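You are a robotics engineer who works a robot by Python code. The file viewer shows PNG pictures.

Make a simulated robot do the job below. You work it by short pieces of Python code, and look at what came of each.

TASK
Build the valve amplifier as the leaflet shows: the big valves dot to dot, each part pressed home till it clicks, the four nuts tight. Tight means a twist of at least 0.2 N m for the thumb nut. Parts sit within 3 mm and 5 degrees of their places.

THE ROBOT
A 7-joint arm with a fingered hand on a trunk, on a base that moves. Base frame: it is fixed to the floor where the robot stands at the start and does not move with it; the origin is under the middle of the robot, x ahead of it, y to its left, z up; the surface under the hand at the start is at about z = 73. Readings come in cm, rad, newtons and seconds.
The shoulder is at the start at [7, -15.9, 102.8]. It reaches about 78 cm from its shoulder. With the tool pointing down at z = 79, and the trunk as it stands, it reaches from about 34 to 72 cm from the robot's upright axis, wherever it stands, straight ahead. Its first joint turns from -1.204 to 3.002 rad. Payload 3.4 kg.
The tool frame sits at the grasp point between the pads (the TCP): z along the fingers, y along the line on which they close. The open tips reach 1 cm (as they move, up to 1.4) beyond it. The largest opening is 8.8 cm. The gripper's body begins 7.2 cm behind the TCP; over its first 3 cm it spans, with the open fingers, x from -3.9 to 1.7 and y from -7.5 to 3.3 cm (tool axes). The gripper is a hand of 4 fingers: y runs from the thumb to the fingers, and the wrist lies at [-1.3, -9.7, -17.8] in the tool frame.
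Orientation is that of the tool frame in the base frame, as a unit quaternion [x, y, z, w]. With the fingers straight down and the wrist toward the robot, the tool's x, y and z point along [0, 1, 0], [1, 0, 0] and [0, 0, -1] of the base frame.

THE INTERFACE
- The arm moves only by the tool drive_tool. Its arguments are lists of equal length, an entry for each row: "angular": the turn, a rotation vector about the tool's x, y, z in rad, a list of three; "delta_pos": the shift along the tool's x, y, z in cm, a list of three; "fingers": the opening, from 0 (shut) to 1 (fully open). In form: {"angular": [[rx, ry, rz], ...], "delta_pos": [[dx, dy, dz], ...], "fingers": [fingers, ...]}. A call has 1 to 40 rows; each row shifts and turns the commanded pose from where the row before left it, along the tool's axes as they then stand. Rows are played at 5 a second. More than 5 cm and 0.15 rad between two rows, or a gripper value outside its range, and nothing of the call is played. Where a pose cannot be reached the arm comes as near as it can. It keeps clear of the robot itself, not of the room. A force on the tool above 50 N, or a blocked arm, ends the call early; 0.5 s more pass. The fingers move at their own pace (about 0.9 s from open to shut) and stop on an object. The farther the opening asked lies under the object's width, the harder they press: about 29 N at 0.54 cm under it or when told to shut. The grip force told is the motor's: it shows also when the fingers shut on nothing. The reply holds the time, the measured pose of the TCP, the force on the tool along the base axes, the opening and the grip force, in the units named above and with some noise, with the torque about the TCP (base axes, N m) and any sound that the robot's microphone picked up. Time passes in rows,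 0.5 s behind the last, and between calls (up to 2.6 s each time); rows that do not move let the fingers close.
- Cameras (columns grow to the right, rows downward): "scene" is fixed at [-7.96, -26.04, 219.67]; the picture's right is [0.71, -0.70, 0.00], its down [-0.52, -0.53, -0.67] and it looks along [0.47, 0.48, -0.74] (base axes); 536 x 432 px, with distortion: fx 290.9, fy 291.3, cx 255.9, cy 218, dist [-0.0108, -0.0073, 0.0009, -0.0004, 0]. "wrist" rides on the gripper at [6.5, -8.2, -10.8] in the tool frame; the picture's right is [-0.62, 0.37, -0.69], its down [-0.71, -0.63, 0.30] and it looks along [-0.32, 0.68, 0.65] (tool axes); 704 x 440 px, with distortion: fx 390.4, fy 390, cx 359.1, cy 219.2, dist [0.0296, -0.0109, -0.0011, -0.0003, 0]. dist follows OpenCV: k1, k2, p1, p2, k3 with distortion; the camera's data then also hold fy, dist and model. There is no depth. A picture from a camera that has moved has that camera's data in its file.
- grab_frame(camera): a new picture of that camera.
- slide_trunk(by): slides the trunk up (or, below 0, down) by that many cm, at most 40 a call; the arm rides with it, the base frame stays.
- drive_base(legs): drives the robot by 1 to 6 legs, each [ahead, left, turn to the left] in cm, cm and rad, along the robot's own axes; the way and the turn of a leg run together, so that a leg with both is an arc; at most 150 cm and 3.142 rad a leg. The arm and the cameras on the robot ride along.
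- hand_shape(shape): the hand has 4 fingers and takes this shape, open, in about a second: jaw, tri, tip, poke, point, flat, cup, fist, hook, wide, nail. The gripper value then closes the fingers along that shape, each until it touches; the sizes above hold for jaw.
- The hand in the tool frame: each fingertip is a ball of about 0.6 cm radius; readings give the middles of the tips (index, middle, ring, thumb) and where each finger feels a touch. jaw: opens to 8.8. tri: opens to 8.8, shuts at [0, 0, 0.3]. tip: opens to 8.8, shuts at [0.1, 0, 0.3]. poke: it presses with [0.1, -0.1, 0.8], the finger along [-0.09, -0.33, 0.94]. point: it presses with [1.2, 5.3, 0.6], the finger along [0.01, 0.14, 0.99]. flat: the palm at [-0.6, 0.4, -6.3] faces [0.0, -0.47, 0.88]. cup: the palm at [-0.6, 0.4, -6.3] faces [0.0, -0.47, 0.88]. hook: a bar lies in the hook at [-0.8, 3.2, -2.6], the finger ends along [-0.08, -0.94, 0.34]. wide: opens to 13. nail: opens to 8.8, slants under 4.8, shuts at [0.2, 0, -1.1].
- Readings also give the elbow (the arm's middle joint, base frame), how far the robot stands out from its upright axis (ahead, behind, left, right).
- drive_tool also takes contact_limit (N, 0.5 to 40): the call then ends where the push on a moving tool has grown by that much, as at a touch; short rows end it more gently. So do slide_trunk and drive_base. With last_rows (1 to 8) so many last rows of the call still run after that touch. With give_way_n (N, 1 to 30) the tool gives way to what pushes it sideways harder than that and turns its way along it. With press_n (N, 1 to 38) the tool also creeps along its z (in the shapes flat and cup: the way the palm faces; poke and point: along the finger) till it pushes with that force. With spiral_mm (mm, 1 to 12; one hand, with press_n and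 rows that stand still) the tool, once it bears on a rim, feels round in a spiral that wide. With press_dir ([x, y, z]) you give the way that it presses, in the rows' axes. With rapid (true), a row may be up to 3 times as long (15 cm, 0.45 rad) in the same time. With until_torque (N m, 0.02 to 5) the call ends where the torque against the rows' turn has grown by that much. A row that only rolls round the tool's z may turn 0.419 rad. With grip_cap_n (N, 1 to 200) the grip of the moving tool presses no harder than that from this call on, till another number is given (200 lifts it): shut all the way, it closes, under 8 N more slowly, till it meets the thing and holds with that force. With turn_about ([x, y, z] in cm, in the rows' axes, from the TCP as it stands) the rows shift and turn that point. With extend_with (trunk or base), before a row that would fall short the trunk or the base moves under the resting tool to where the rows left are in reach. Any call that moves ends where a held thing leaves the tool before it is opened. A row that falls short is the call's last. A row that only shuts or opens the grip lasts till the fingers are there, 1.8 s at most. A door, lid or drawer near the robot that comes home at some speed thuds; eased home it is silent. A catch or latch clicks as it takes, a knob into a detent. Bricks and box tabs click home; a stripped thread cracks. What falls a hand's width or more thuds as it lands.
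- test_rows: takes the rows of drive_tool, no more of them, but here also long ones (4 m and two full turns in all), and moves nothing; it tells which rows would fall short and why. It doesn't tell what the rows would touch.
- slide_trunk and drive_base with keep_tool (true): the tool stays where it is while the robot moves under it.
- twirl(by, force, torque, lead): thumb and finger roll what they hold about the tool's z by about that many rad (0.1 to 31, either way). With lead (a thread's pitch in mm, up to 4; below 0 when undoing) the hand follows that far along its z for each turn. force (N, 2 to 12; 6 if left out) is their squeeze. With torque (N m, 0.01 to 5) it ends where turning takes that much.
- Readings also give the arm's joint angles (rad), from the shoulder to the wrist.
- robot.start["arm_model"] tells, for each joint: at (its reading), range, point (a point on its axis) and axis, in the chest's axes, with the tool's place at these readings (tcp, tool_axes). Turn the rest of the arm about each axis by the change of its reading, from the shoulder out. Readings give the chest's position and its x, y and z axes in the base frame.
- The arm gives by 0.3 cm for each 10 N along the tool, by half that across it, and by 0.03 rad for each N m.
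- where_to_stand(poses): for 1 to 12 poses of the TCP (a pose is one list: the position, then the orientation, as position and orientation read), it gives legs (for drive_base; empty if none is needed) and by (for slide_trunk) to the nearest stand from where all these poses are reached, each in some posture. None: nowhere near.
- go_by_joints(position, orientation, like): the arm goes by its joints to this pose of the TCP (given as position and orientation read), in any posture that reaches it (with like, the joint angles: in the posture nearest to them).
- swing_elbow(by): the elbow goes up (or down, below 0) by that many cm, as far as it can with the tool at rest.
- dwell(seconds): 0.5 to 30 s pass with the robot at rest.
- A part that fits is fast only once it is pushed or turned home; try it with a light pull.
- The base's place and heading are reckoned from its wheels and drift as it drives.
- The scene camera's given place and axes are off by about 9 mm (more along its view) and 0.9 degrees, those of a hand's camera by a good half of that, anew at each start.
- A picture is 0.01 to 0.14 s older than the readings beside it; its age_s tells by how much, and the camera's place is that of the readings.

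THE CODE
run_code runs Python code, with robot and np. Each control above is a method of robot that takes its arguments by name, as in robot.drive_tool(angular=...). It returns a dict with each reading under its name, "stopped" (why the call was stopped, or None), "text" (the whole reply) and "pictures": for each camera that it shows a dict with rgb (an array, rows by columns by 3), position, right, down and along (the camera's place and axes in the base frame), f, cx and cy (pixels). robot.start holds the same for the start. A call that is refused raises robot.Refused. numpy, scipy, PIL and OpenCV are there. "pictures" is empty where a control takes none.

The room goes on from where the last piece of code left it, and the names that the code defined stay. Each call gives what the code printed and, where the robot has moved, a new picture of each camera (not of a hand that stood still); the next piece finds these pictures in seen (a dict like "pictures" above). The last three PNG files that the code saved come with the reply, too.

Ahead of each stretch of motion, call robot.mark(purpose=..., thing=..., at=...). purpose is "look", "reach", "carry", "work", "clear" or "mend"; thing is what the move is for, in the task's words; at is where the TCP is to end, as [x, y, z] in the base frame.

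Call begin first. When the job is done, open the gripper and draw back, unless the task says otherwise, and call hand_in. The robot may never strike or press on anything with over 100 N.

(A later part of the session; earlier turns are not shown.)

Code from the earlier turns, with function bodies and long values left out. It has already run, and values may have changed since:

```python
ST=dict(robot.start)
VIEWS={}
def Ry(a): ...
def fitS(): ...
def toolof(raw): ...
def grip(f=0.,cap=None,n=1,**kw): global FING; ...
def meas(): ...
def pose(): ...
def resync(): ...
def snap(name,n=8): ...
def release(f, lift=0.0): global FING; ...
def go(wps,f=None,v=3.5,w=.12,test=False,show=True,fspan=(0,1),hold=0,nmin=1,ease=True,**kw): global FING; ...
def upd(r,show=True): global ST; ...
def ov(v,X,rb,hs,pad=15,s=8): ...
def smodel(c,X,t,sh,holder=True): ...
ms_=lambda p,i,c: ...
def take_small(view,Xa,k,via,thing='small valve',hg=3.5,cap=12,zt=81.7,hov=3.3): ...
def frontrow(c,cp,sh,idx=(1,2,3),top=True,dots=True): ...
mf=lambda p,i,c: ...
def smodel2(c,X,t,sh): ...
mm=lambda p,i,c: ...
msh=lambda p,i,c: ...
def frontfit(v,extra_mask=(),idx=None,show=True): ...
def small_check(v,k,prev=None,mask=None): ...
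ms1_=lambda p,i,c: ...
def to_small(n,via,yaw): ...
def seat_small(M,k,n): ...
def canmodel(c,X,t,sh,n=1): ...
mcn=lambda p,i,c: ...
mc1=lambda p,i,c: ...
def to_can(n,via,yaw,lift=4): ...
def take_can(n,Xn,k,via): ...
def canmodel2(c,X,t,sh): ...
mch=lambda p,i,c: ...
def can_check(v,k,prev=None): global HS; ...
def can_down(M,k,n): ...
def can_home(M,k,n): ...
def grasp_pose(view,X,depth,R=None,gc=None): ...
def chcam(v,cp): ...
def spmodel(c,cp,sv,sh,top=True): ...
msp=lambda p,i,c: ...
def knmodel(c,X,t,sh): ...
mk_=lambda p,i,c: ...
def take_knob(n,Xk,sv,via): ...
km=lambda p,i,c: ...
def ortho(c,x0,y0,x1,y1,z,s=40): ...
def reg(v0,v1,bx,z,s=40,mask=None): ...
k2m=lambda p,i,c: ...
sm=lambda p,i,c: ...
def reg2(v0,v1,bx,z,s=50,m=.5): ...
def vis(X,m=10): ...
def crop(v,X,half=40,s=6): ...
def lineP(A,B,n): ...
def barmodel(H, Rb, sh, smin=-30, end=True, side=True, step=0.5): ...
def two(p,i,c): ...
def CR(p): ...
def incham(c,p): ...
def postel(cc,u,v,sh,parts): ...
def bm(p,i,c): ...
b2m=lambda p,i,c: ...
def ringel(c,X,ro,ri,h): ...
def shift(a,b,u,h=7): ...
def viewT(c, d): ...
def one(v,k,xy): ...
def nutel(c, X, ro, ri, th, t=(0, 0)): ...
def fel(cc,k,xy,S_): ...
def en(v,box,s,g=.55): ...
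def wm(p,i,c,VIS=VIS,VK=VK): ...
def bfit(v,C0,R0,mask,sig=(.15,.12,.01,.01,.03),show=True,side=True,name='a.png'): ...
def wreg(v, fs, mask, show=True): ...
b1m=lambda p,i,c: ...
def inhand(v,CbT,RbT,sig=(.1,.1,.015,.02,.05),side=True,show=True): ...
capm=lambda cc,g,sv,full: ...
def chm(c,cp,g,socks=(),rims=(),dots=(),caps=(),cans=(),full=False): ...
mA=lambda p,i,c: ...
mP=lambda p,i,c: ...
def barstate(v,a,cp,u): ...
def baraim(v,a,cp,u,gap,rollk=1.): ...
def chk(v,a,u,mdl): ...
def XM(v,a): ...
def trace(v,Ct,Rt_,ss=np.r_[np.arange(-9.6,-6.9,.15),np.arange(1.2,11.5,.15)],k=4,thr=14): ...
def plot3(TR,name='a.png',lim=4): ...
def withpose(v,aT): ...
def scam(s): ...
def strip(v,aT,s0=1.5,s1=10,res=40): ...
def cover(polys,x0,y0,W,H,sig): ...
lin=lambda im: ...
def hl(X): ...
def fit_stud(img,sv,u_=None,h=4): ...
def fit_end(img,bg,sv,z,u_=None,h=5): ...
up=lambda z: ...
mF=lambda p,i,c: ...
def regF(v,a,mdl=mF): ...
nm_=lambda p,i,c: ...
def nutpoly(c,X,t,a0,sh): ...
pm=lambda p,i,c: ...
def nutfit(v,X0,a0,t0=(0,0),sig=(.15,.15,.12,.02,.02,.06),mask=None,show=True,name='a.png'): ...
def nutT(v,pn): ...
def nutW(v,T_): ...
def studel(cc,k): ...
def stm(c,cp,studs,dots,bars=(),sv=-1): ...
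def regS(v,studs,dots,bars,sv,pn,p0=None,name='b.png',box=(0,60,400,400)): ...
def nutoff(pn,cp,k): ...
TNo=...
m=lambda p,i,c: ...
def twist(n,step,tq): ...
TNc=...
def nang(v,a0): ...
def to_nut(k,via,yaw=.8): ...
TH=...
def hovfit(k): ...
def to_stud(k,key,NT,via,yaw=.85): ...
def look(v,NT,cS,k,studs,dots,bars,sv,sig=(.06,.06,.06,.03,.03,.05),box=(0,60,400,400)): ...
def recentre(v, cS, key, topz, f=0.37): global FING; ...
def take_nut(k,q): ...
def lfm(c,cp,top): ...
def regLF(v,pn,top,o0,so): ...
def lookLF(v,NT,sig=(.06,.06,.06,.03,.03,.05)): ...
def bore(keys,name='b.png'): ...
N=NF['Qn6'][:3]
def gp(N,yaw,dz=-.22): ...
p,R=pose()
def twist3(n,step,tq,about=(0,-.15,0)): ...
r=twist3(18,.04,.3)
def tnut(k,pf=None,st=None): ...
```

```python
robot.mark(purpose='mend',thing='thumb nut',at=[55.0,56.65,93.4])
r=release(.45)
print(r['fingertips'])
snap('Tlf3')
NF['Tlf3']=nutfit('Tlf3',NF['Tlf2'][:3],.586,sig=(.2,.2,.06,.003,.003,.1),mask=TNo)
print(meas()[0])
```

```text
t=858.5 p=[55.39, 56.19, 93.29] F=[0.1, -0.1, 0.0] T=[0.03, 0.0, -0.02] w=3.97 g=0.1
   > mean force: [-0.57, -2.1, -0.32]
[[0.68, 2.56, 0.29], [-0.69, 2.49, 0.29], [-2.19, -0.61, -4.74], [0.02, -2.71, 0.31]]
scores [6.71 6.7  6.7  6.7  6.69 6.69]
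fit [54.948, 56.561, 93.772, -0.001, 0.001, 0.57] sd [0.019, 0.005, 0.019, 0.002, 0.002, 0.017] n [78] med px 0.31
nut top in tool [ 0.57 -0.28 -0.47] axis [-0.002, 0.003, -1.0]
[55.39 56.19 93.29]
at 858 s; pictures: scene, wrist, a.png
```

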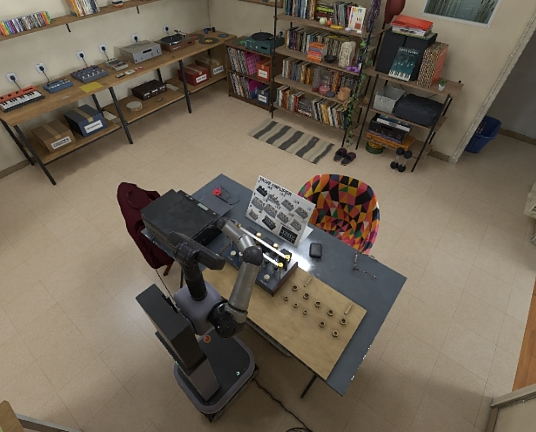

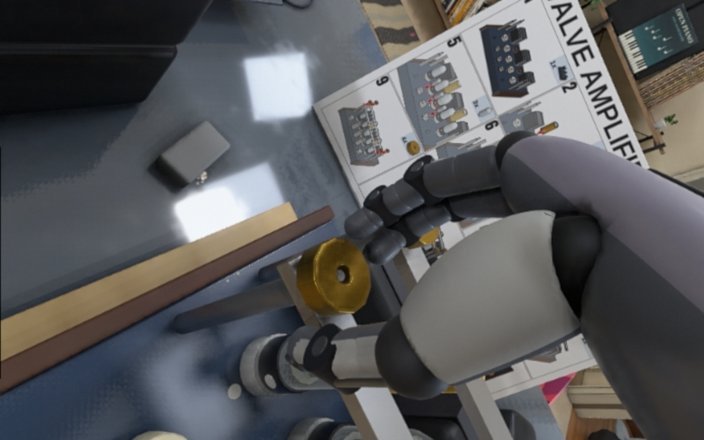

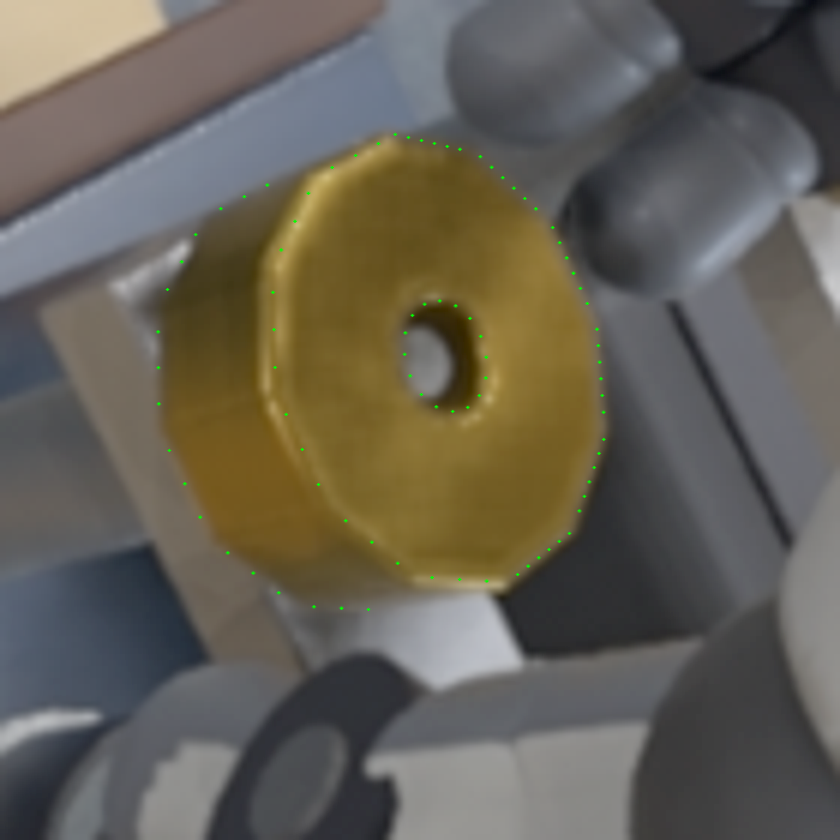

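```python
N=np.array([54.95,56.60,93.70])
def gp(N,yaw,o=(-.1,-.12,-.27)): 
    R=Ry(yaw);return N-R@np.array(o),R
print(VIEWS['Tlf1']['cmd'][0],gp(N,1.12)[0])
g,Rg=gp(N,1.12)
wps=[gp(N,.7),(g,Rg)]
assert go(wps,f=.40,w=.12,test=True)
r=go(wps,f=.40,w=.12,fspan=(.6,1))
snap('Tlf4')
NF['Tlf4']=nutfit('Tlf4',N,.58,sig=(.2,.2,.04,.003,.003,.1),mask=TNo)
```

```text
[55.   56.73 93.36] [54.91 56.75 93.43]
t=860.6 p=[54.56, 57.22, 93.5] F=[-0.3, -0.4, 0.1] T=[-0.03, 0.0, 0.03] w=3.62 g=0.0
   err [-0.35  0.47  0.07] [ 0.09 -0.14  0.17] q [2.0, -0.065, 1.372, 1.374, -1.311, -0.826, 0.342]
scores [7.38 7.38 7.38 7.36 7.36 7.35]
fit [54.862, 56.565, 93.651, 0.001, 0.0, 0.583] sd [0.021, 0.013, 0.023, 0.002, 0.002, 0.025] n [60] med px 0.42
nut top in tool [-0.57 -0.35 -0.24] axis [-0.001, 0.005, -1.0]
at 861 s; pictures: scene, wrist, a.png
```

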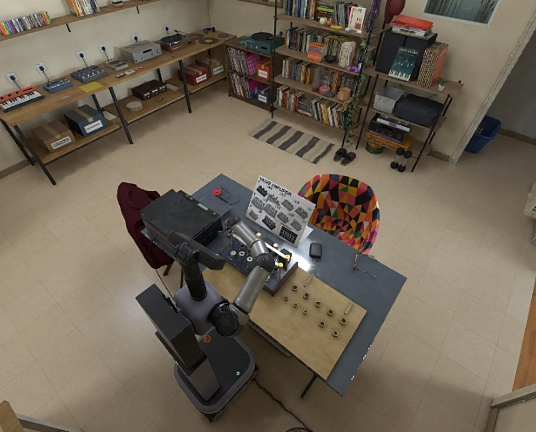

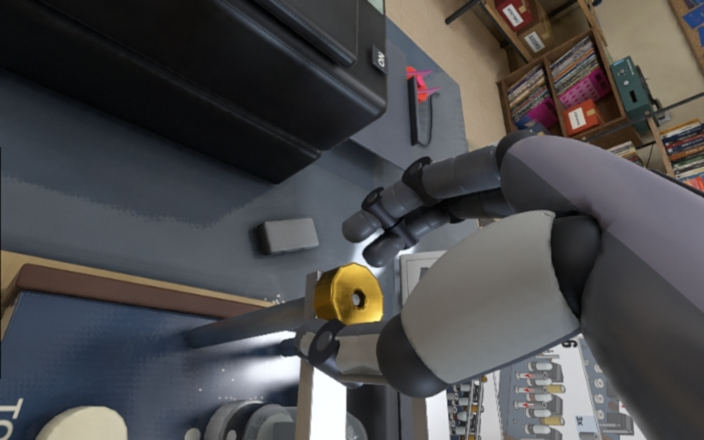

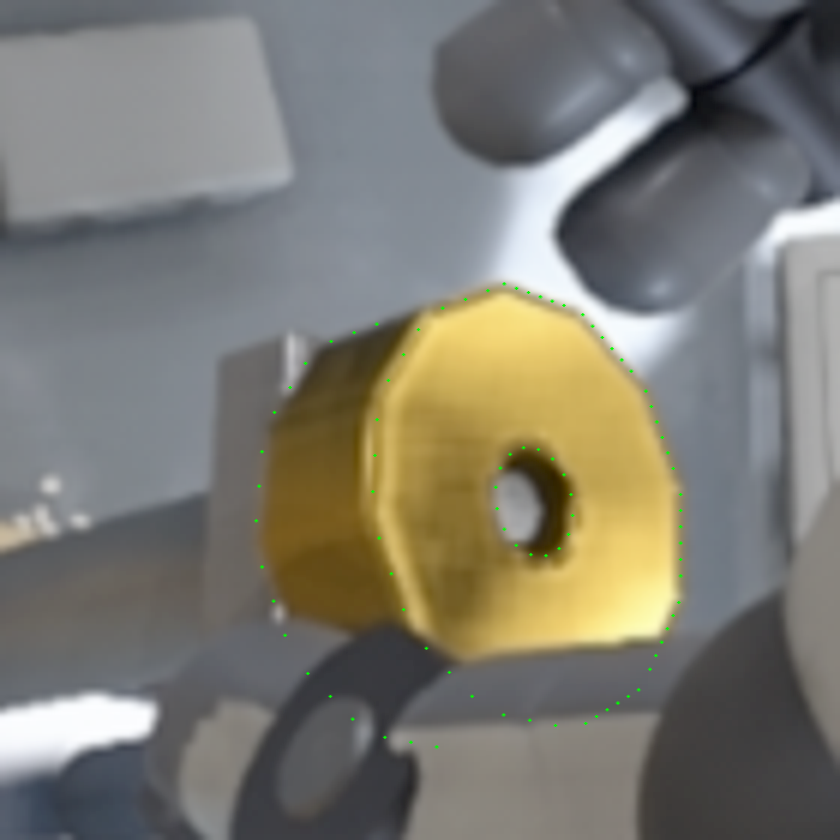

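```python
resync();p,R=pose()
go([(p+R@[-.47,-.22,.0],R)],f=.37,v=.25,nmin=2,ease=False)
snap('Tlf5')
NF['Tlf5']=nutfit('Tlf5',N,.58,sig=(.2,.2,.04,.003,.003,.1),mask=TNo,show=False)
tp,tR=toolof(VIEWS['Tlf5']);o=tR.T@(NF['Tlf5'][:3]-tp)
if abs(o[0]+.1)<.15 and abs(o[1]+.12)<.2:
    r=grip(0.,cap=26)
    if r['grasp_force']<22: r=grip(0.)
    snap('Tlf6')
    NF['Tlf6']=nutfit('Tlf6',N,.58,sig=(.15,.15,.04,.003,.003,.1),mask=TNc);tnut('Tlf6')
```

```text
t=861.6 p=[55.0, 56.69, 93.62] F=[0.3, -0.4, 0.2] T=[0.01, 0.01, 0.0] w=3.22 g=0.2
   err [ 0.11 -0.13  0.12] [ 0.    0.   -0.11] q [1.997, -0.052, 1.37, 1.375, -1.306, -0.827, 0.326]
scores [7.28 7.26 7.25 7.25 7.25 7.25]
fit [54.862, 56.59, 93.637, 0.001, 0.0, 0.633] sd [0.019, 0.012, 0.021, 0.002, 0.002, 0.021] n [71] med px 0.39
nut top in tool [-0.06 -0.09 -0.13] axis [-0.002, 0.005, -1.0]
t=863.1 p=[55.06, 56.7, 93.44] F=[0.7, -1.4, -0.1] T=[0.03, 0.01, -0.01] w=1.79 g=17.8
   > mean force: [0.24, 0.0, 0.4]
   > touch: [[0.7, 0.97, 0.35], [-0.6, 0.99, 0.32], -, [-0.02, -1.38, 0.21]]
   tips [[0.7, 1.27, 0.25], [-0.76, 1.19, 0.3], [-2.14, -0.67, -4.94], [0.01, -1.83, 0.17]]
t=863.6 p=[55.06, 56.71, 93.47] F=[0.7, -0.6, -0.3] T=[0.04, -0.04, 0.01] w=1.66 g=18.4
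   > mean force: [0.6, -0.75, -0.05]
   > touch: [[0.64, 1.03, 0.33], [-0.63, 0.98, 0.3], -, [-0.05, -1.44, 0.23]]
   tips [[0.7, 1.27, 0.25], [-0.76, 1.19, 0.3], [-2.12, -0.64, -5.23], [0.01, -1.83, 0.17]]
scores [7.35 7.35 7.35 7.34 7.27 7.27]
fit [55.01, 56.625, 93.658, 0.001, 0.0, 0.58] sd [0.018, 0.013, 0.021, 0.002, 0.002, 0.023] n [61] med px 0.38
nut top in tool [-0.1  -0.07 -0.14] axis [-0.0, 0.005, -1.0]
Tlf6 F [ 0.6  -0.75 -0.05] Ftool [-0.87 -0.42  0.05] T [ 0.04 -0.04  0.01] nut in tool [-0.1  -0.07 -0.14] T about nut 0.010 g 18.4 tips [[0.7, 1.27, 0.25], [-0.76, 1.19, 0.3], [-2.12, -0.64, -5.23], [0.01, -1.83, 0.17]] [[0.64, 1.03, 0.33], [-0.63, 0.98, 0.3], None, [-0.05, -1.44, 0.23]]
at 864 s; pictures: scene, wrist, a.png
```

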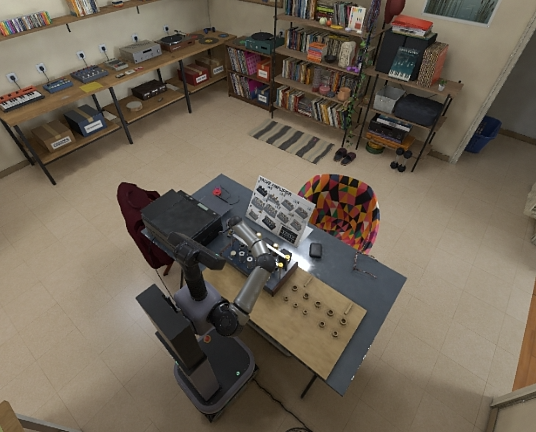

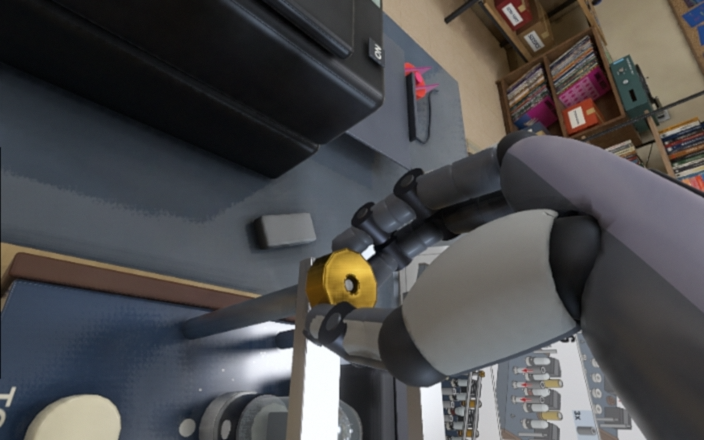

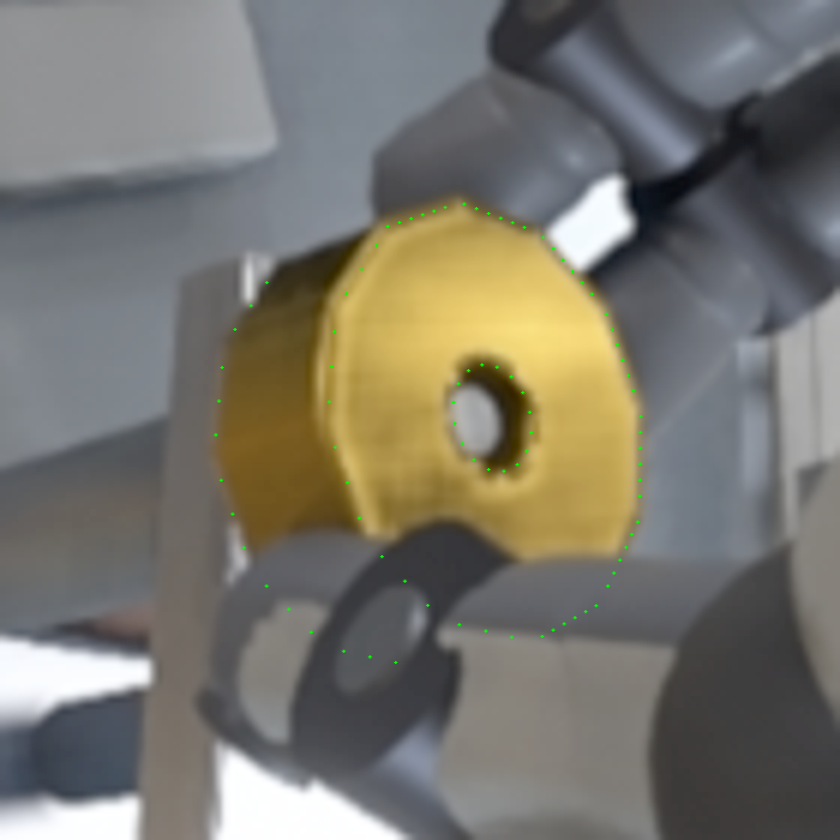

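```python
def tw(name,n,step,tq,about=(0,.3,0),dx=0.,a0=None,prev=None):
    r=robot.drive_tool(angular=[[0,0,step]]*n,delta_pos=[[dx/n,0,0]]*n,fingers=[0]*n,until_torque=tq,turn_about=list(about));upd(r);resync()
    R=meas()[1];print('   yaw',round(np.arctan2(R[1,1],R[0,1]),3),r['joint angles'],r.get("joints allow a turn about the tool's z of"))
    snap(name);NF[name]=nutfit(name,NF[prev][:3],NF[prev][5],sig=(.15,.15,.04,.003,.003,.12),mask=TNc);tnut(name);return r
robot.mark(purpose='work',thing='thumb nut',at=pose()[0].tolist())
r=tw('Tlf7',6,.04,.28,prev='Tlf6')
```

```text
t=865.3 p=[55.05, 56.71, 93.48] F=[-0.9, -1.4, -1.5] T=[0.05, 0.0, 0.07] w=1.35 g=25.9
   > touch: [[0.73, 0.91, 0.25], [-0.75, 0.74, 0.23], -, [-0.23, -1.45, 0.22]]
   yaw 0.886 [2.093, -0.093, 1.293, 1.424, -1.407, -0.82, 0.698] [0.524, -1.222]
scores [7.52 7.52 7.52 7.52 7.52 7.51]
fit [55.055, 56.739, 93.652, 0.001, 0.0, 0.608] sd [0.021, 0.009, 0.021, 0.002, 0.002, 0.022] n [60] med px 0.34
nut top in tool [-0.16 -0.02 -0.08] axis [-0.001, 0.005, -1.0]
Tlf7 F [-0.9 -1.4 -1.5] Ftool [-0.19 -1.66  1.49] T [0.05 0.   0.07] nut in tool [-0.16 -0.02 -0.08] T about nut 0.073 g 25.9 tips [[0.9, 1.2, 0.32], [-1.02, 1.11, 0.25], [-2.12, -0.44, -5.51], [-0.33, -1.69, 0.15]] [[0.73, 0.91, 0.25], [-0.75, 0.74, 0.23], None, [-0.23, -1.45, 0.22]]
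at 865 s; pictures: scene, wrist, a.png
```

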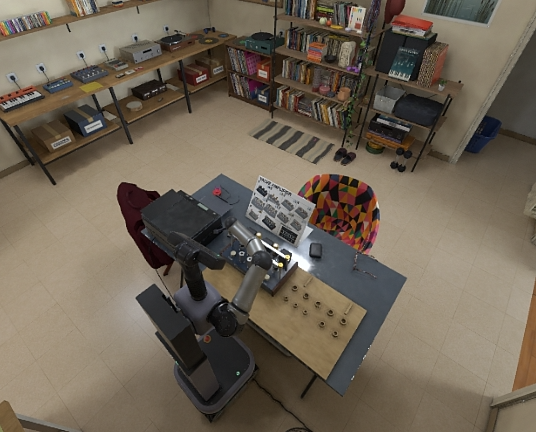

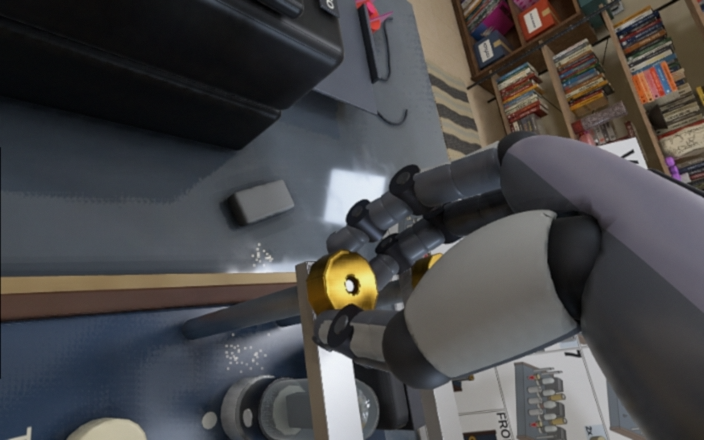

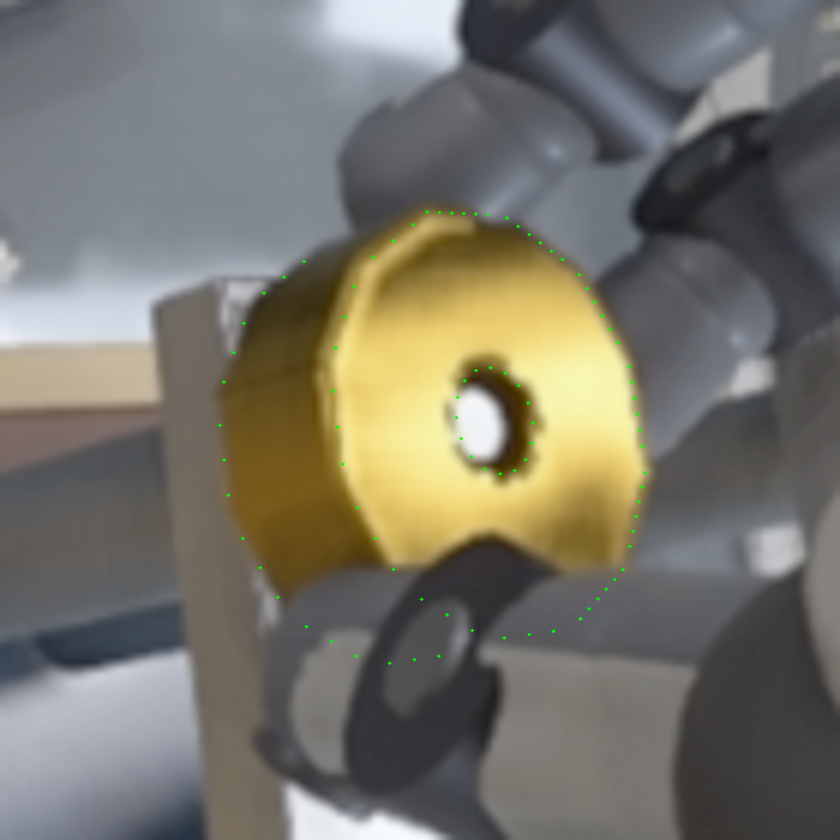

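```python
r=tw('Tlf8',4,.04,.22,about=(0,.2,0),prev='Tlf7')
```

```text
t=866.8 p=[55.01, 56.65, 93.5] F=[-0.1, -5.0, -0.1] T=[0.04, 0.03, 0.19] w=1.45 g=26.3
   > touch: [[0.47, 0.98, 0.31], [-0.97, 0.63, 0.05], -, [-0.28, -1.37, 0.21]]
   yaw 0.724 [2.159, -0.134, 1.244, 1.433, -1.431, -0.84, 0.92] [0.349, -1.396]
scores [6.95 6.93 6.92 6.9  6.9  6.89]
fit [55.066, 56.482, 93.613, 0.0, -0.0, 0.547] sd [0.022, 0.006, 0.022, 0.002, 0.002, 0.025] n [59] med px 0.44
nut top in tool [-0.09 -0.1  -0.21] axis [0.005, 0.004, -1.0]
Tlf8 F [-0.1 -5.  -0.1] Ftool [-3.69 -3.38  0.07] T [0.04 0.03 0.19] nut in tool [-0.09 -0.1  -0.21] T about nut 0.189 g 26.3 tips [[0.66, 1.16, 0.31], [-1.33, 0.77, 0.07], [-2.12, -0.44, -5.51], [-0.53, -1.75, 0.15]] [[0.47, 0.98, 0.31], [-0.97, 0.63, 0.05], None, [-0.28, -1.37, 0.21]]
at 867 s; pictures: scene, wrist, a.png
```

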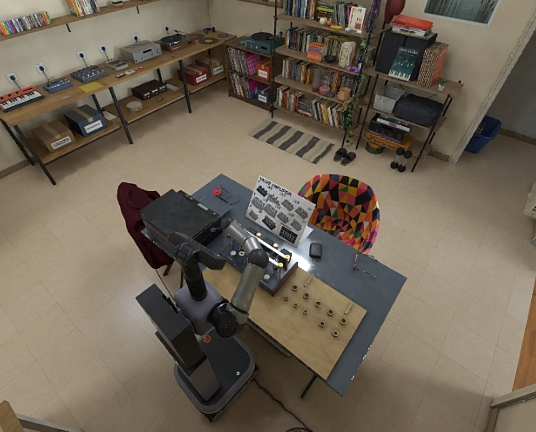

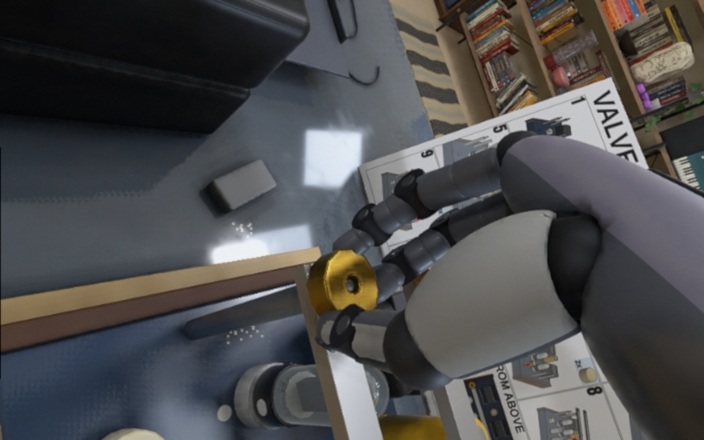

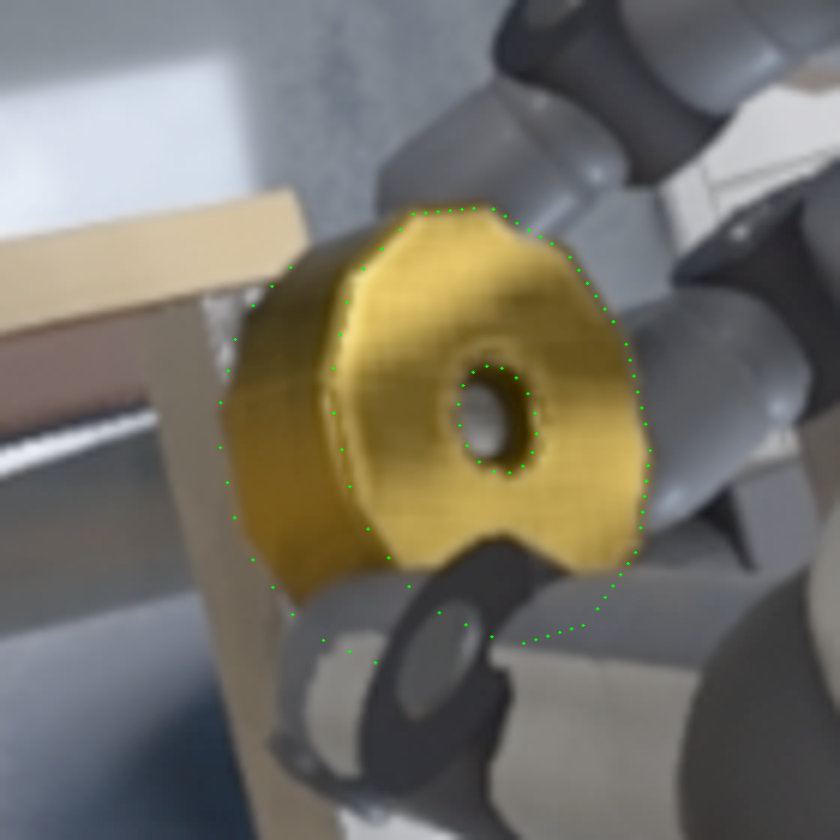

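```python
r=tw('Tlf9',4,.035,.12,about=(0,.3,0),dx=.16,prev='Tlf8')
```

```text
t=868.3 p=[55.21, 56.44, 93.69] F=[4.2, -10.8, 0.8] T=[-0.01, -0.01, 0.29] w=1.24 g=25.9
   > touch: [[0.69, 1.07, 0.28], [-0.59, 0.62, 0.18], -, [-0.12, -1.43, 0.16]]
   yaw 0.585 [2.199, -0.175, 1.222, 1.424, -1.454, -0.894, 1.084] [0.175, -1.571]
scores [6.58 6.57 6.57 6.57 6.57 6.55]
fit [54.99, 56.545, 93.59, -0.0, 0.001, 0.587] sd [0.021, 0.005, 0.021, 0.002, 0.002, 0.022] n [59] med px 0.33
nut top in tool [ 0.27 -0.07 -0.09] axis [-0.001, 0.003, -1.0]
Tlf9 F [  4.2 -10.8   0.8] Ftool [-11.32  -2.47  -0.79] T [-0.01 -0.01  0.29] nut in tool [ 0.27 -0.07 -0.09] T about nut 0.275 g 25.9 tips [[0.93, 1.1, 0.24], [-1.0, 0.88, 0.18], [-2.12, -0.44, -5.51], [-0.3, -1.64, 0.22]] [[0.69, 1.07, 0.28], [-0.59, 0.62, 0.18], None, [-0.12, -1.43, 0.16]]
at 868 s; pictures: scene, wrist, a.png
```

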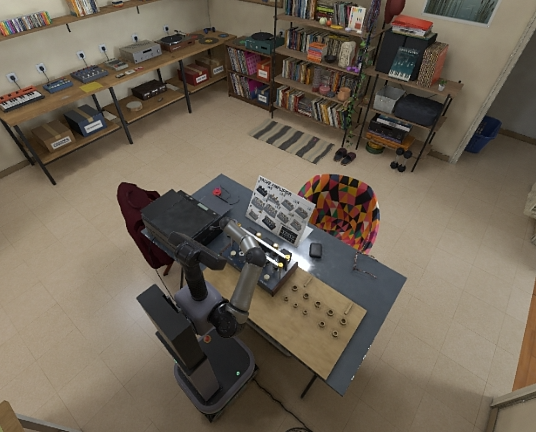

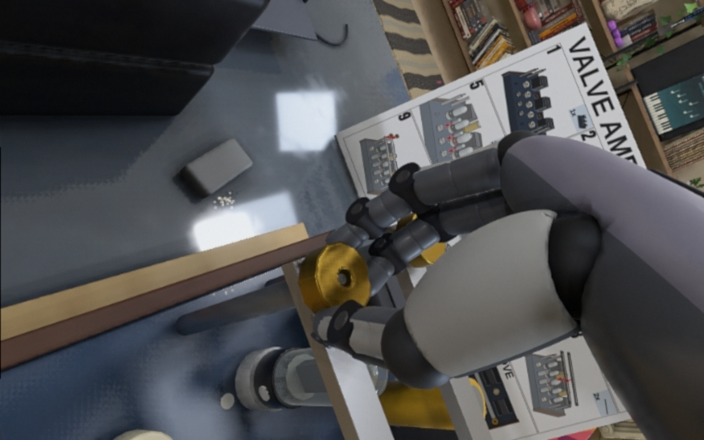

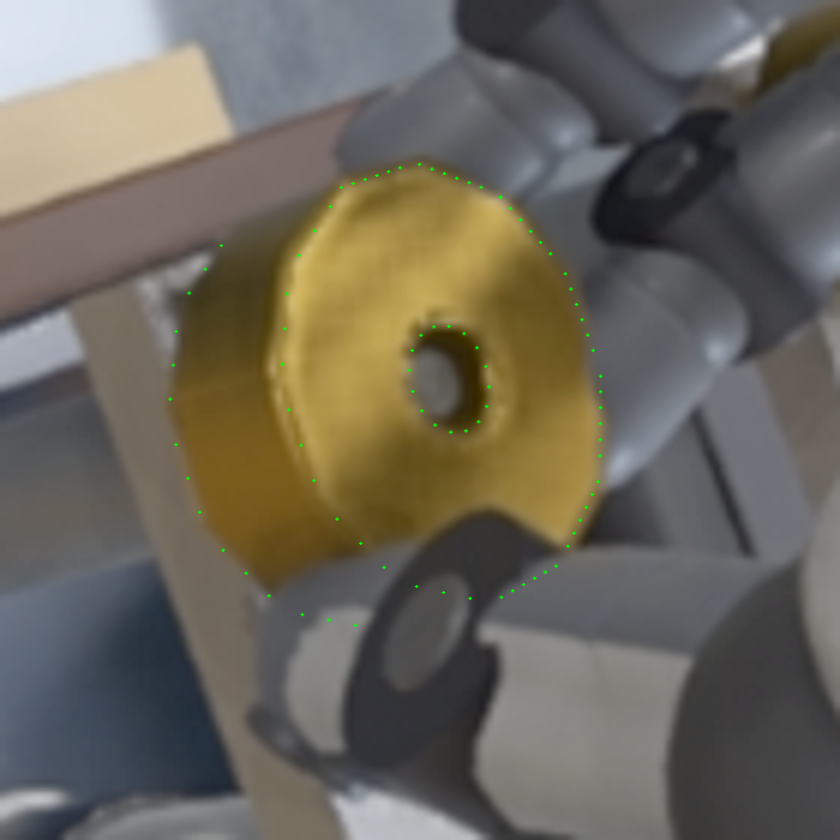

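```python
def hold_read(k,n=2):
    tp,tR=toolof(VIEWS[k]);d=(tp-NF[k][:3])/100;out=[]
    for i in range(n):
        r=robot.dwell(seconds=.5);upd(r,False);F=np.array(r.get('mean force',r['contact_force']));T=np.array(r['wrist_torque'])
        out.append(T[2]+np.cross(d,F)[2]);print('  F',F,'T',T,'about nut %.3f'%out[-1],r['position'])
    return out
hold_read('Tlf9',2)
```

```text
F [  5.17 -12.05   0.18] T [-0.04 -0.06  0.17] about nut 0.154 [55.4, 56.25, 93.51]
  F [  7.38 -15.9    0.18] T [-0.05 -0.06  0.01] about nut -0.010 [55.41, 56.18, 93.55]
at 869 s; pictures: scene, wrist
```

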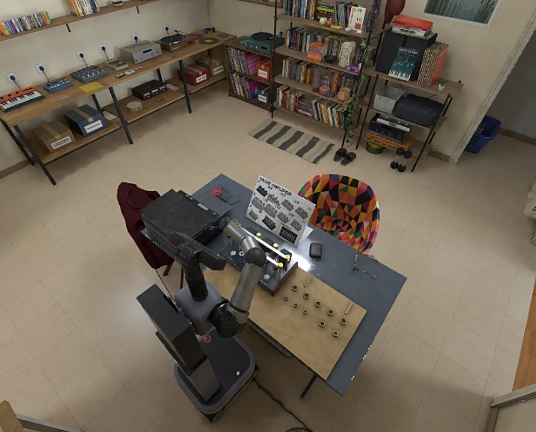

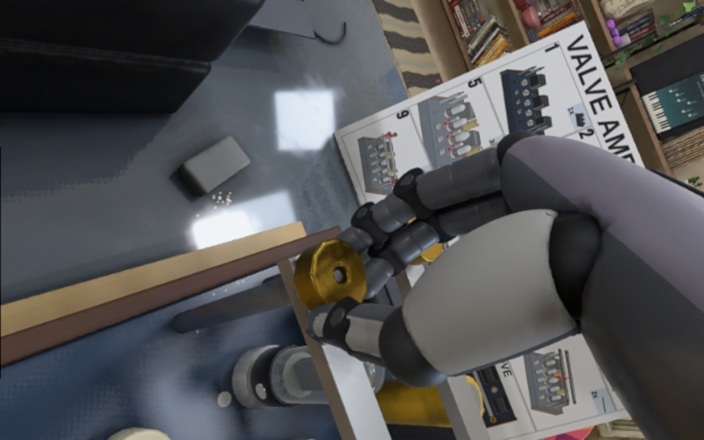

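```python
robot.mark(purpose='clear',thing='thumb nut',at=[55.3,56.6,96.3])
r=release(.5)
p,R=pose()
robot.mark(purpose='reach',thing='thumb nut',at=[61.1,57.2,93.5])
NLB=np.array([61.15,57.1,93.7])
g,Rg=gp(NLB,1.33)
wps=[(p+[0,0,2.0],R),(np.r_[(p[:2]+g[:2])/2,96.3],Ry(1.0)),(g+[0,0,2.3],Rg)]
assert go(wps,f=.45,v=1.6,test=True)
r=go(wps,f=.45,v=1.6)
resync()
snap('Tlb0')
NF['Tlb0']=nutfit('Tlb0',NLB,.286,sig=(.3,.3,.04,.003,.003,.1),mask=TH)
```

```text
t=871.5 p=[55.45, 56.29, 93.45] F=[-0.3, -0.3, 0.2] T=[-0.03, -0.04, -0.01] w=4.41 g=0.0
   > mean force: [2.62, -2.6, 0.09]
t=873.9 p=[60.39, 58.08, 96.03] F=[0.1, 0.0, 0.3] T=[-0.01, -0.01, 0.01] w=3.99 g=0.0
   err [-0.69  0.84  0.3 ] [0.61 0.27 0.36] q [1.852, -0.213, 1.534, 0.852, -1.115, -1.047, -0.293]
   (resynced)
scores [7.13 7.13 7.13 7.13 7.12 7.12]
fit [61.116, 57.077, 93.679, -0.0, 0.001, 0.287] sd [0.015, 0.013, 0.023, 0.002, 0.002, 0.023] n [50] med px 0.35
nut top in tool [-0.9  -0.71  2.26] axis [0.008, 0.012, -1.0]
at 874 s; pictures: scene, wrist, a.png
```

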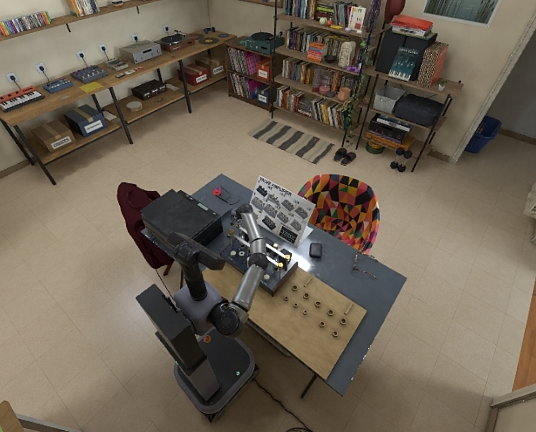

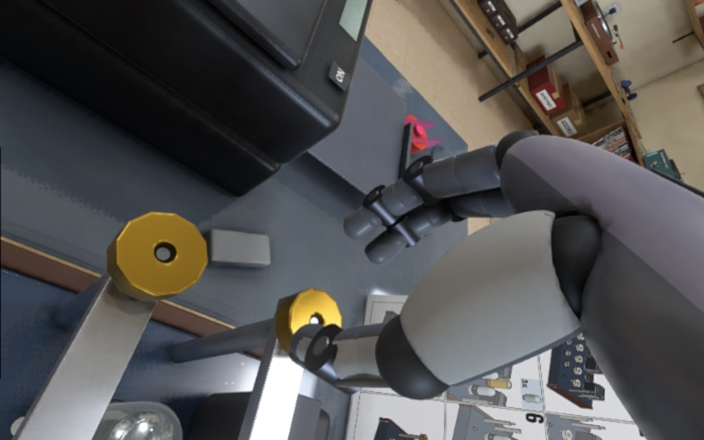

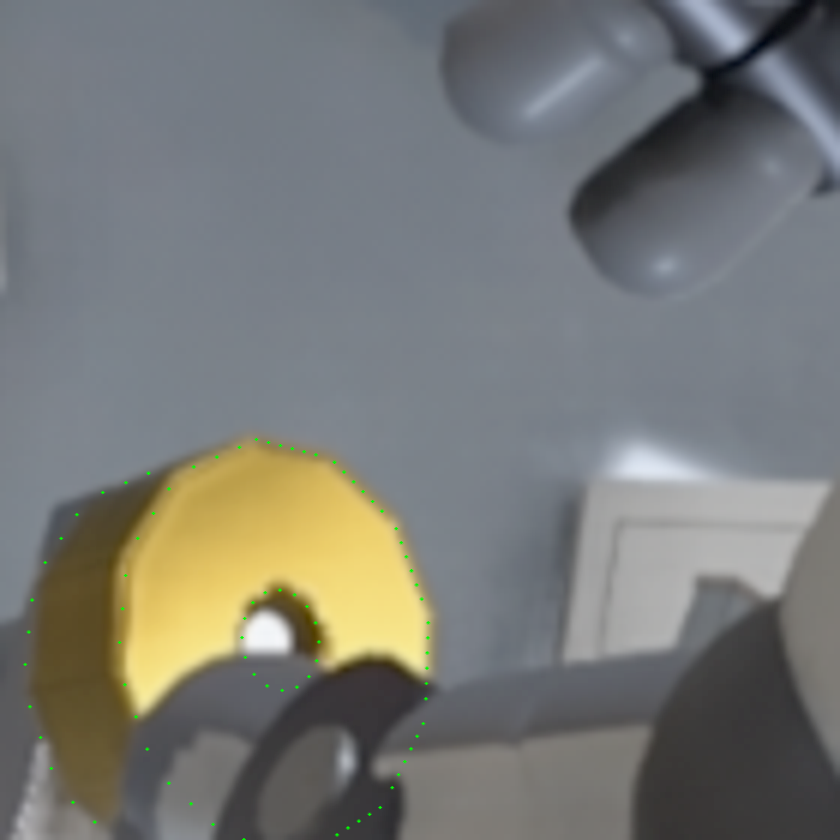

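```python
N=NF['Tlb0'][:3].copy()
g,Rg=gp(N,1.33,o=(-.1,-.12,-.3))
wps=[(g+[0,0,1.3],Rg),(g,Rg)]
assert go(wps,f=.40,v=.5,test=True)
r=go(wps,f=.40,v=.5,fspan=(.6,1))
snap('Tlb1')
NF['Tlb1']=nutfit('Tlb1',N,.287,sig=(.2,.2,.04,.003,.003,.1),mask=TNo)
tp,tR=toolof(VIEWS['Tlb1']);o=tR.T@(NF['Tlb1'][:3]-tp)
if abs(o[0]+.1)<.13 and abs(o[1]+.12)<.2 and o[2]<-.08:
    r=grip(0.,cap=26)
    snap('Tlb2')
    NF['Tlb2']=nutfit('Tlb2',N,.287,sig=(.15,.15,.04,.003,.003,.1),mask=TNc);tnut('Tlb2')
```

```text
t=876.7 p=[60.75, 57.07, 93.31] F=[-0.7, 0.0, 3.7] T=[-0.13, 0.03, 0.03] w=3.39 g=0.1
   > touch: [-, -, -, [-0.28, -2.6, 1.08]]
   err [-0.3  -0.15 -0.07] [-0.47 -0.06 -0.1 ] q [1.824, -0.176, 1.484, 0.915, -1.131, -1.0, -0.278]
scores [6.41 6.41 6.4  6.38 6.37 6.36]
fit [61.064, 57.274, 93.682, -0.001, -0.0, 0.303] sd [0.016, 0.014, 0.02, 0.002, 0.002, 0.022] n [66] med px 0.37
nut top in tool [-0.22  0.25 -0.32] axis [-0.002, -0.008, -1.0]
at 877 s; pictures: scene, wrist, a.png
```

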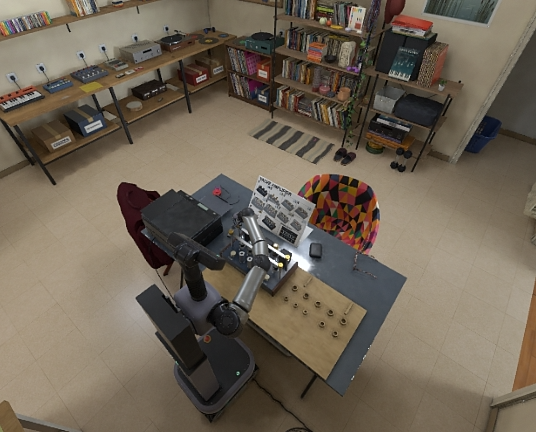

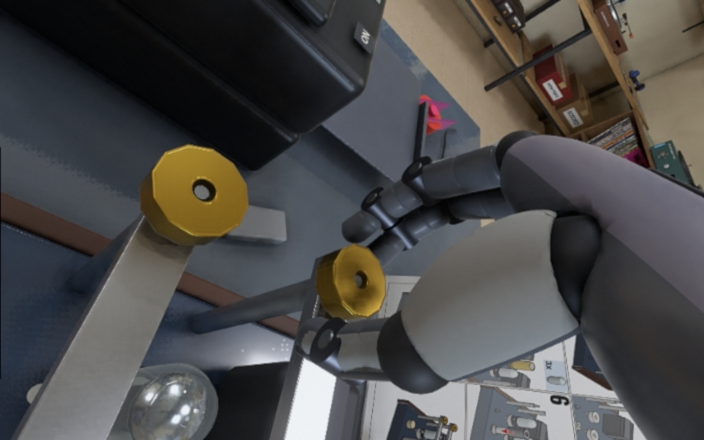

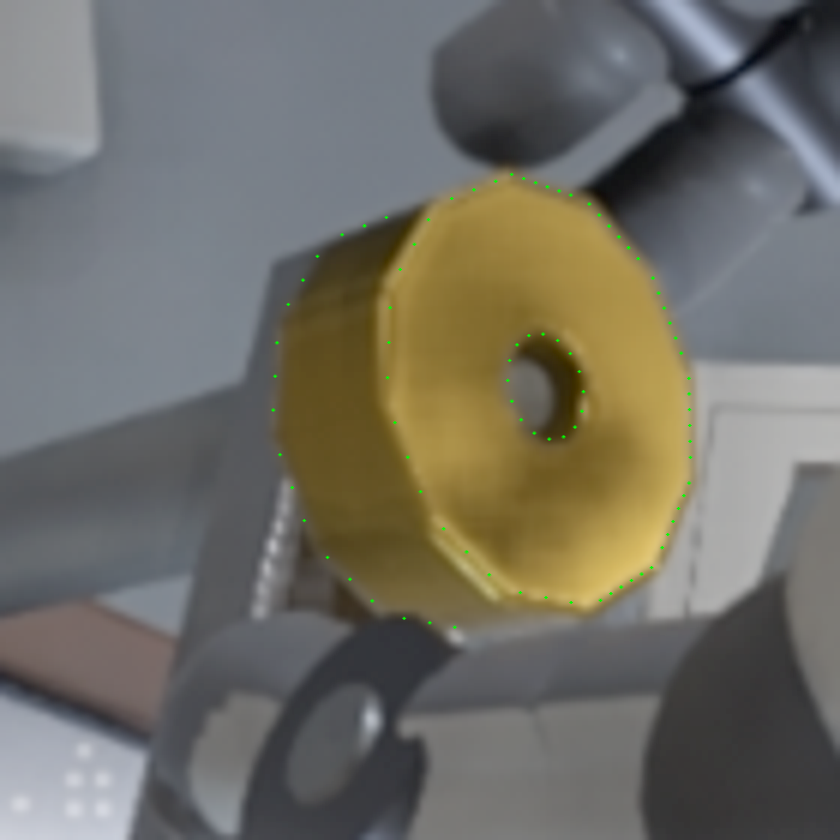

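```python
p,R=pose()
r=go([(p+R@[-.06,.17,-.22],R),(p+R@[-.12,.34,-.22],R)],f=.37,v=.25,nmin=2,ease=False)
snap('Tlb1b')
NF['Tlb1b']=nutfit('Tlb1b',NF['Tlb1'][:3],.295,sig=(.2,.2,.04,.003,.003,.1),mask=TNo)
tp,tR=toolof(VIEWS['Tlb1b']);o=tR.T@(NF['Tlb1b'][:3]-tp)
if abs(o[0]+.1)<.15 and abs(o[1]+.12)<.22 and o[2]<-.02:
    r=grip(0.,cap=26)
    snap('Tlb2')
    NF['Tlb2']=nutfit('Tlb2',NF['Tlb1b'][:3],.295,sig=(.15,.15,.04,.003,.003,.1),mask=TNc);tnut('Tlb2')
```

```text
t=877.5 p=[61.21, 57.41, 93.33] F=[0.4, 0.1, 0.1] T=[-0.02, 0.01, 0.02] w=3.26 g=0.0
   err [-0.04 -0.11 -0.27] [-0.45  0.06 -0.1 ] q [1.822, -0.199, 1.487, 0.873, -1.124, -1.011, -0.297]
scores [6.76 6.76 6.75 6.71 6.71 6.71]
fit [61.055, 57.313, 93.694, -0.001, -0.001, 0.293] sd [0.016, 0.014, 0.02, 0.002, 0.002, 0.022] n [69] med px 0.36
nut top in tool [-0.01 -0.17 -0.35] axis [-0.0, -0.008, -1.0]
t=879.4 p=[61.0, 57.48, 93.33] F=[-3.5, -0.4, 0.6] T=[0.03, -0.05, 0.04] w=1.35 g=26.3
   > mean force: [-0.82, -0.57, 0.66]
   > touch: [[0.37, 0.77, 0.29], [-0.82, 0.74, 0.52], -, [-0.03, -1.6, 0.13]]
   tips [[0.49, 1.06, 0.34], [-0.98, 1.03, 0.3], [-2.07, -0.62, -5.27], [0.12, -1.84, 0.17]]
scores [6.64 6.64 6.64 6.64 6.64 6.64]
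fit [61.176, 57.348, 93.708, -0.001, -0.0, 0.326] sd [0.018, 0.017, 0.023, 0.002, 0.002, 0.023] n [51] med px 0.25
nut top in tool [-0.28 -0.13 -0.28] axis [0.001, -0.006, -1.0]
Tlb2 F [-0.82 -0.57  0.66] Ftool [ 0.66 -0.75 -0.66] T [ 0.03 -0.05  0.04] nut in tool [-0.28 -0.13 -0.28] T about nut 0.043 g 26.3 tips [[0.49, 1.06, 0.34], [-0.98, 1.03, 0.3], [-2.07, -0.62, -5.27], [0.12, -1.84, 0.17]] [[0.37, 0.77, 0.29], [-0.82, 0.74, 0.52], None, [-0.03, -1.6, 0.13]]
at 879 s; pictures: scene, wrist, a.png
```

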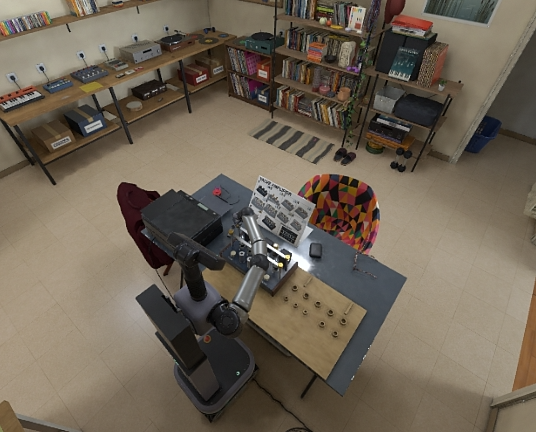

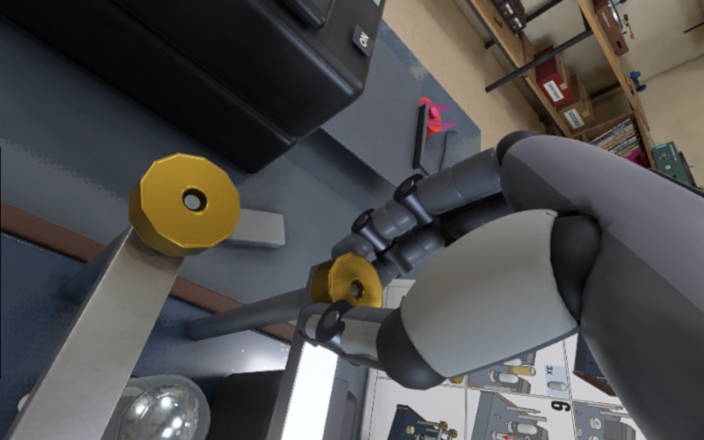

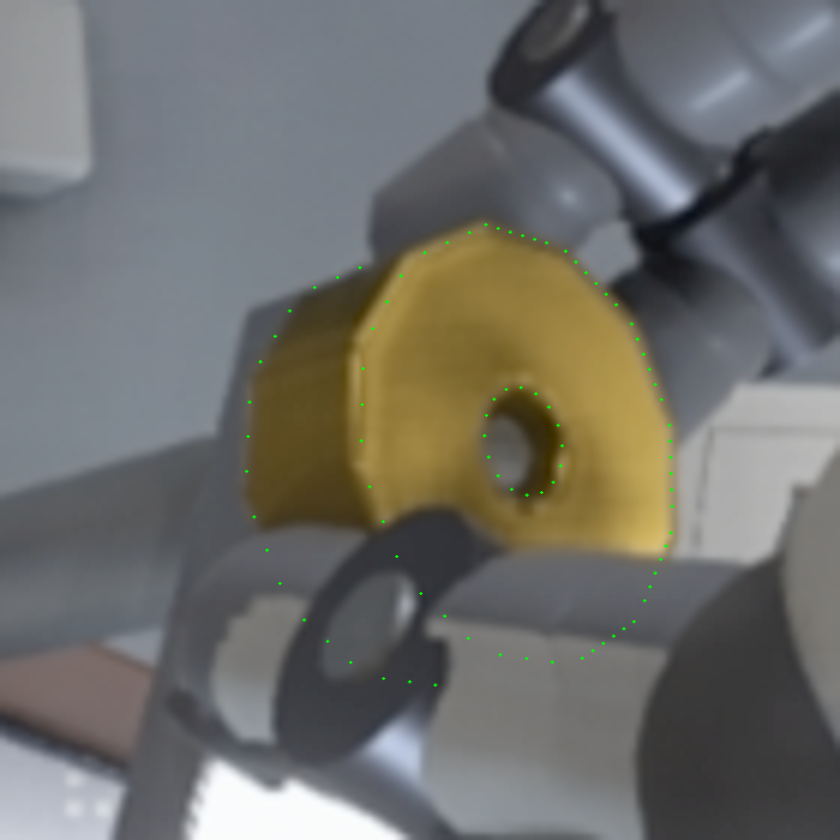

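```python
robot.mark(purpose='work',thing='thumb nut',at=pose()[0].tolist())
r=tw('Tlb3',9,.045,.28,about=(-.1,.1,0),prev='Tlb2')
```

```text
t=881.8 p=[60.97, 57.73, 93.39] F=[-3.7, 1.1, 0.2] T=[-0.01, -0.04, 0.14] w=1.12 g=26.5
   > touch: [[0.45, 0.43, 0.23], [-0.73, 0.85, 0.43], -, [-0.57, -1.62, 0.14]]
   yaw 0.93 [1.946, -0.18, 1.333, 1.065, -1.3, -0.88, 0.34] [0.524, -0.698]
scores [7.55 7.55 7.55 7.55 7.54 7.3 ]
fit [61.125, 57.206, 93.689, -0.0, 0.0, 0.333] sd [0.023, 0.011, 0.024, 0.002, 0.002, 0.022] n [46] med px 0.35
nut top in tool [-0.44 -0.33 -0.41] axis [0.005, -0.001, -1.0]
Tlb3 F [-3.7  1.1  0.2] Ftool [ 3.62 -1.34 -0.18] T [-0.01 -0.04  0.14] nut in tool [-0.44 -0.33 -0.41] T about nut 0.158 g 26.5 tips [[0.74, 0.73, 0.16], [-0.73, 1.2, 0.4], [-2.12, -0.21, -5.48], [-0.61, -1.85, 0.21]] [[0.45, 0.43, 0.23], [-0.73, 0.85, 0.43], None, [-0.57, -1.62, 0.14]]
at 882 s; pictures: scene, wrist, a.png
```

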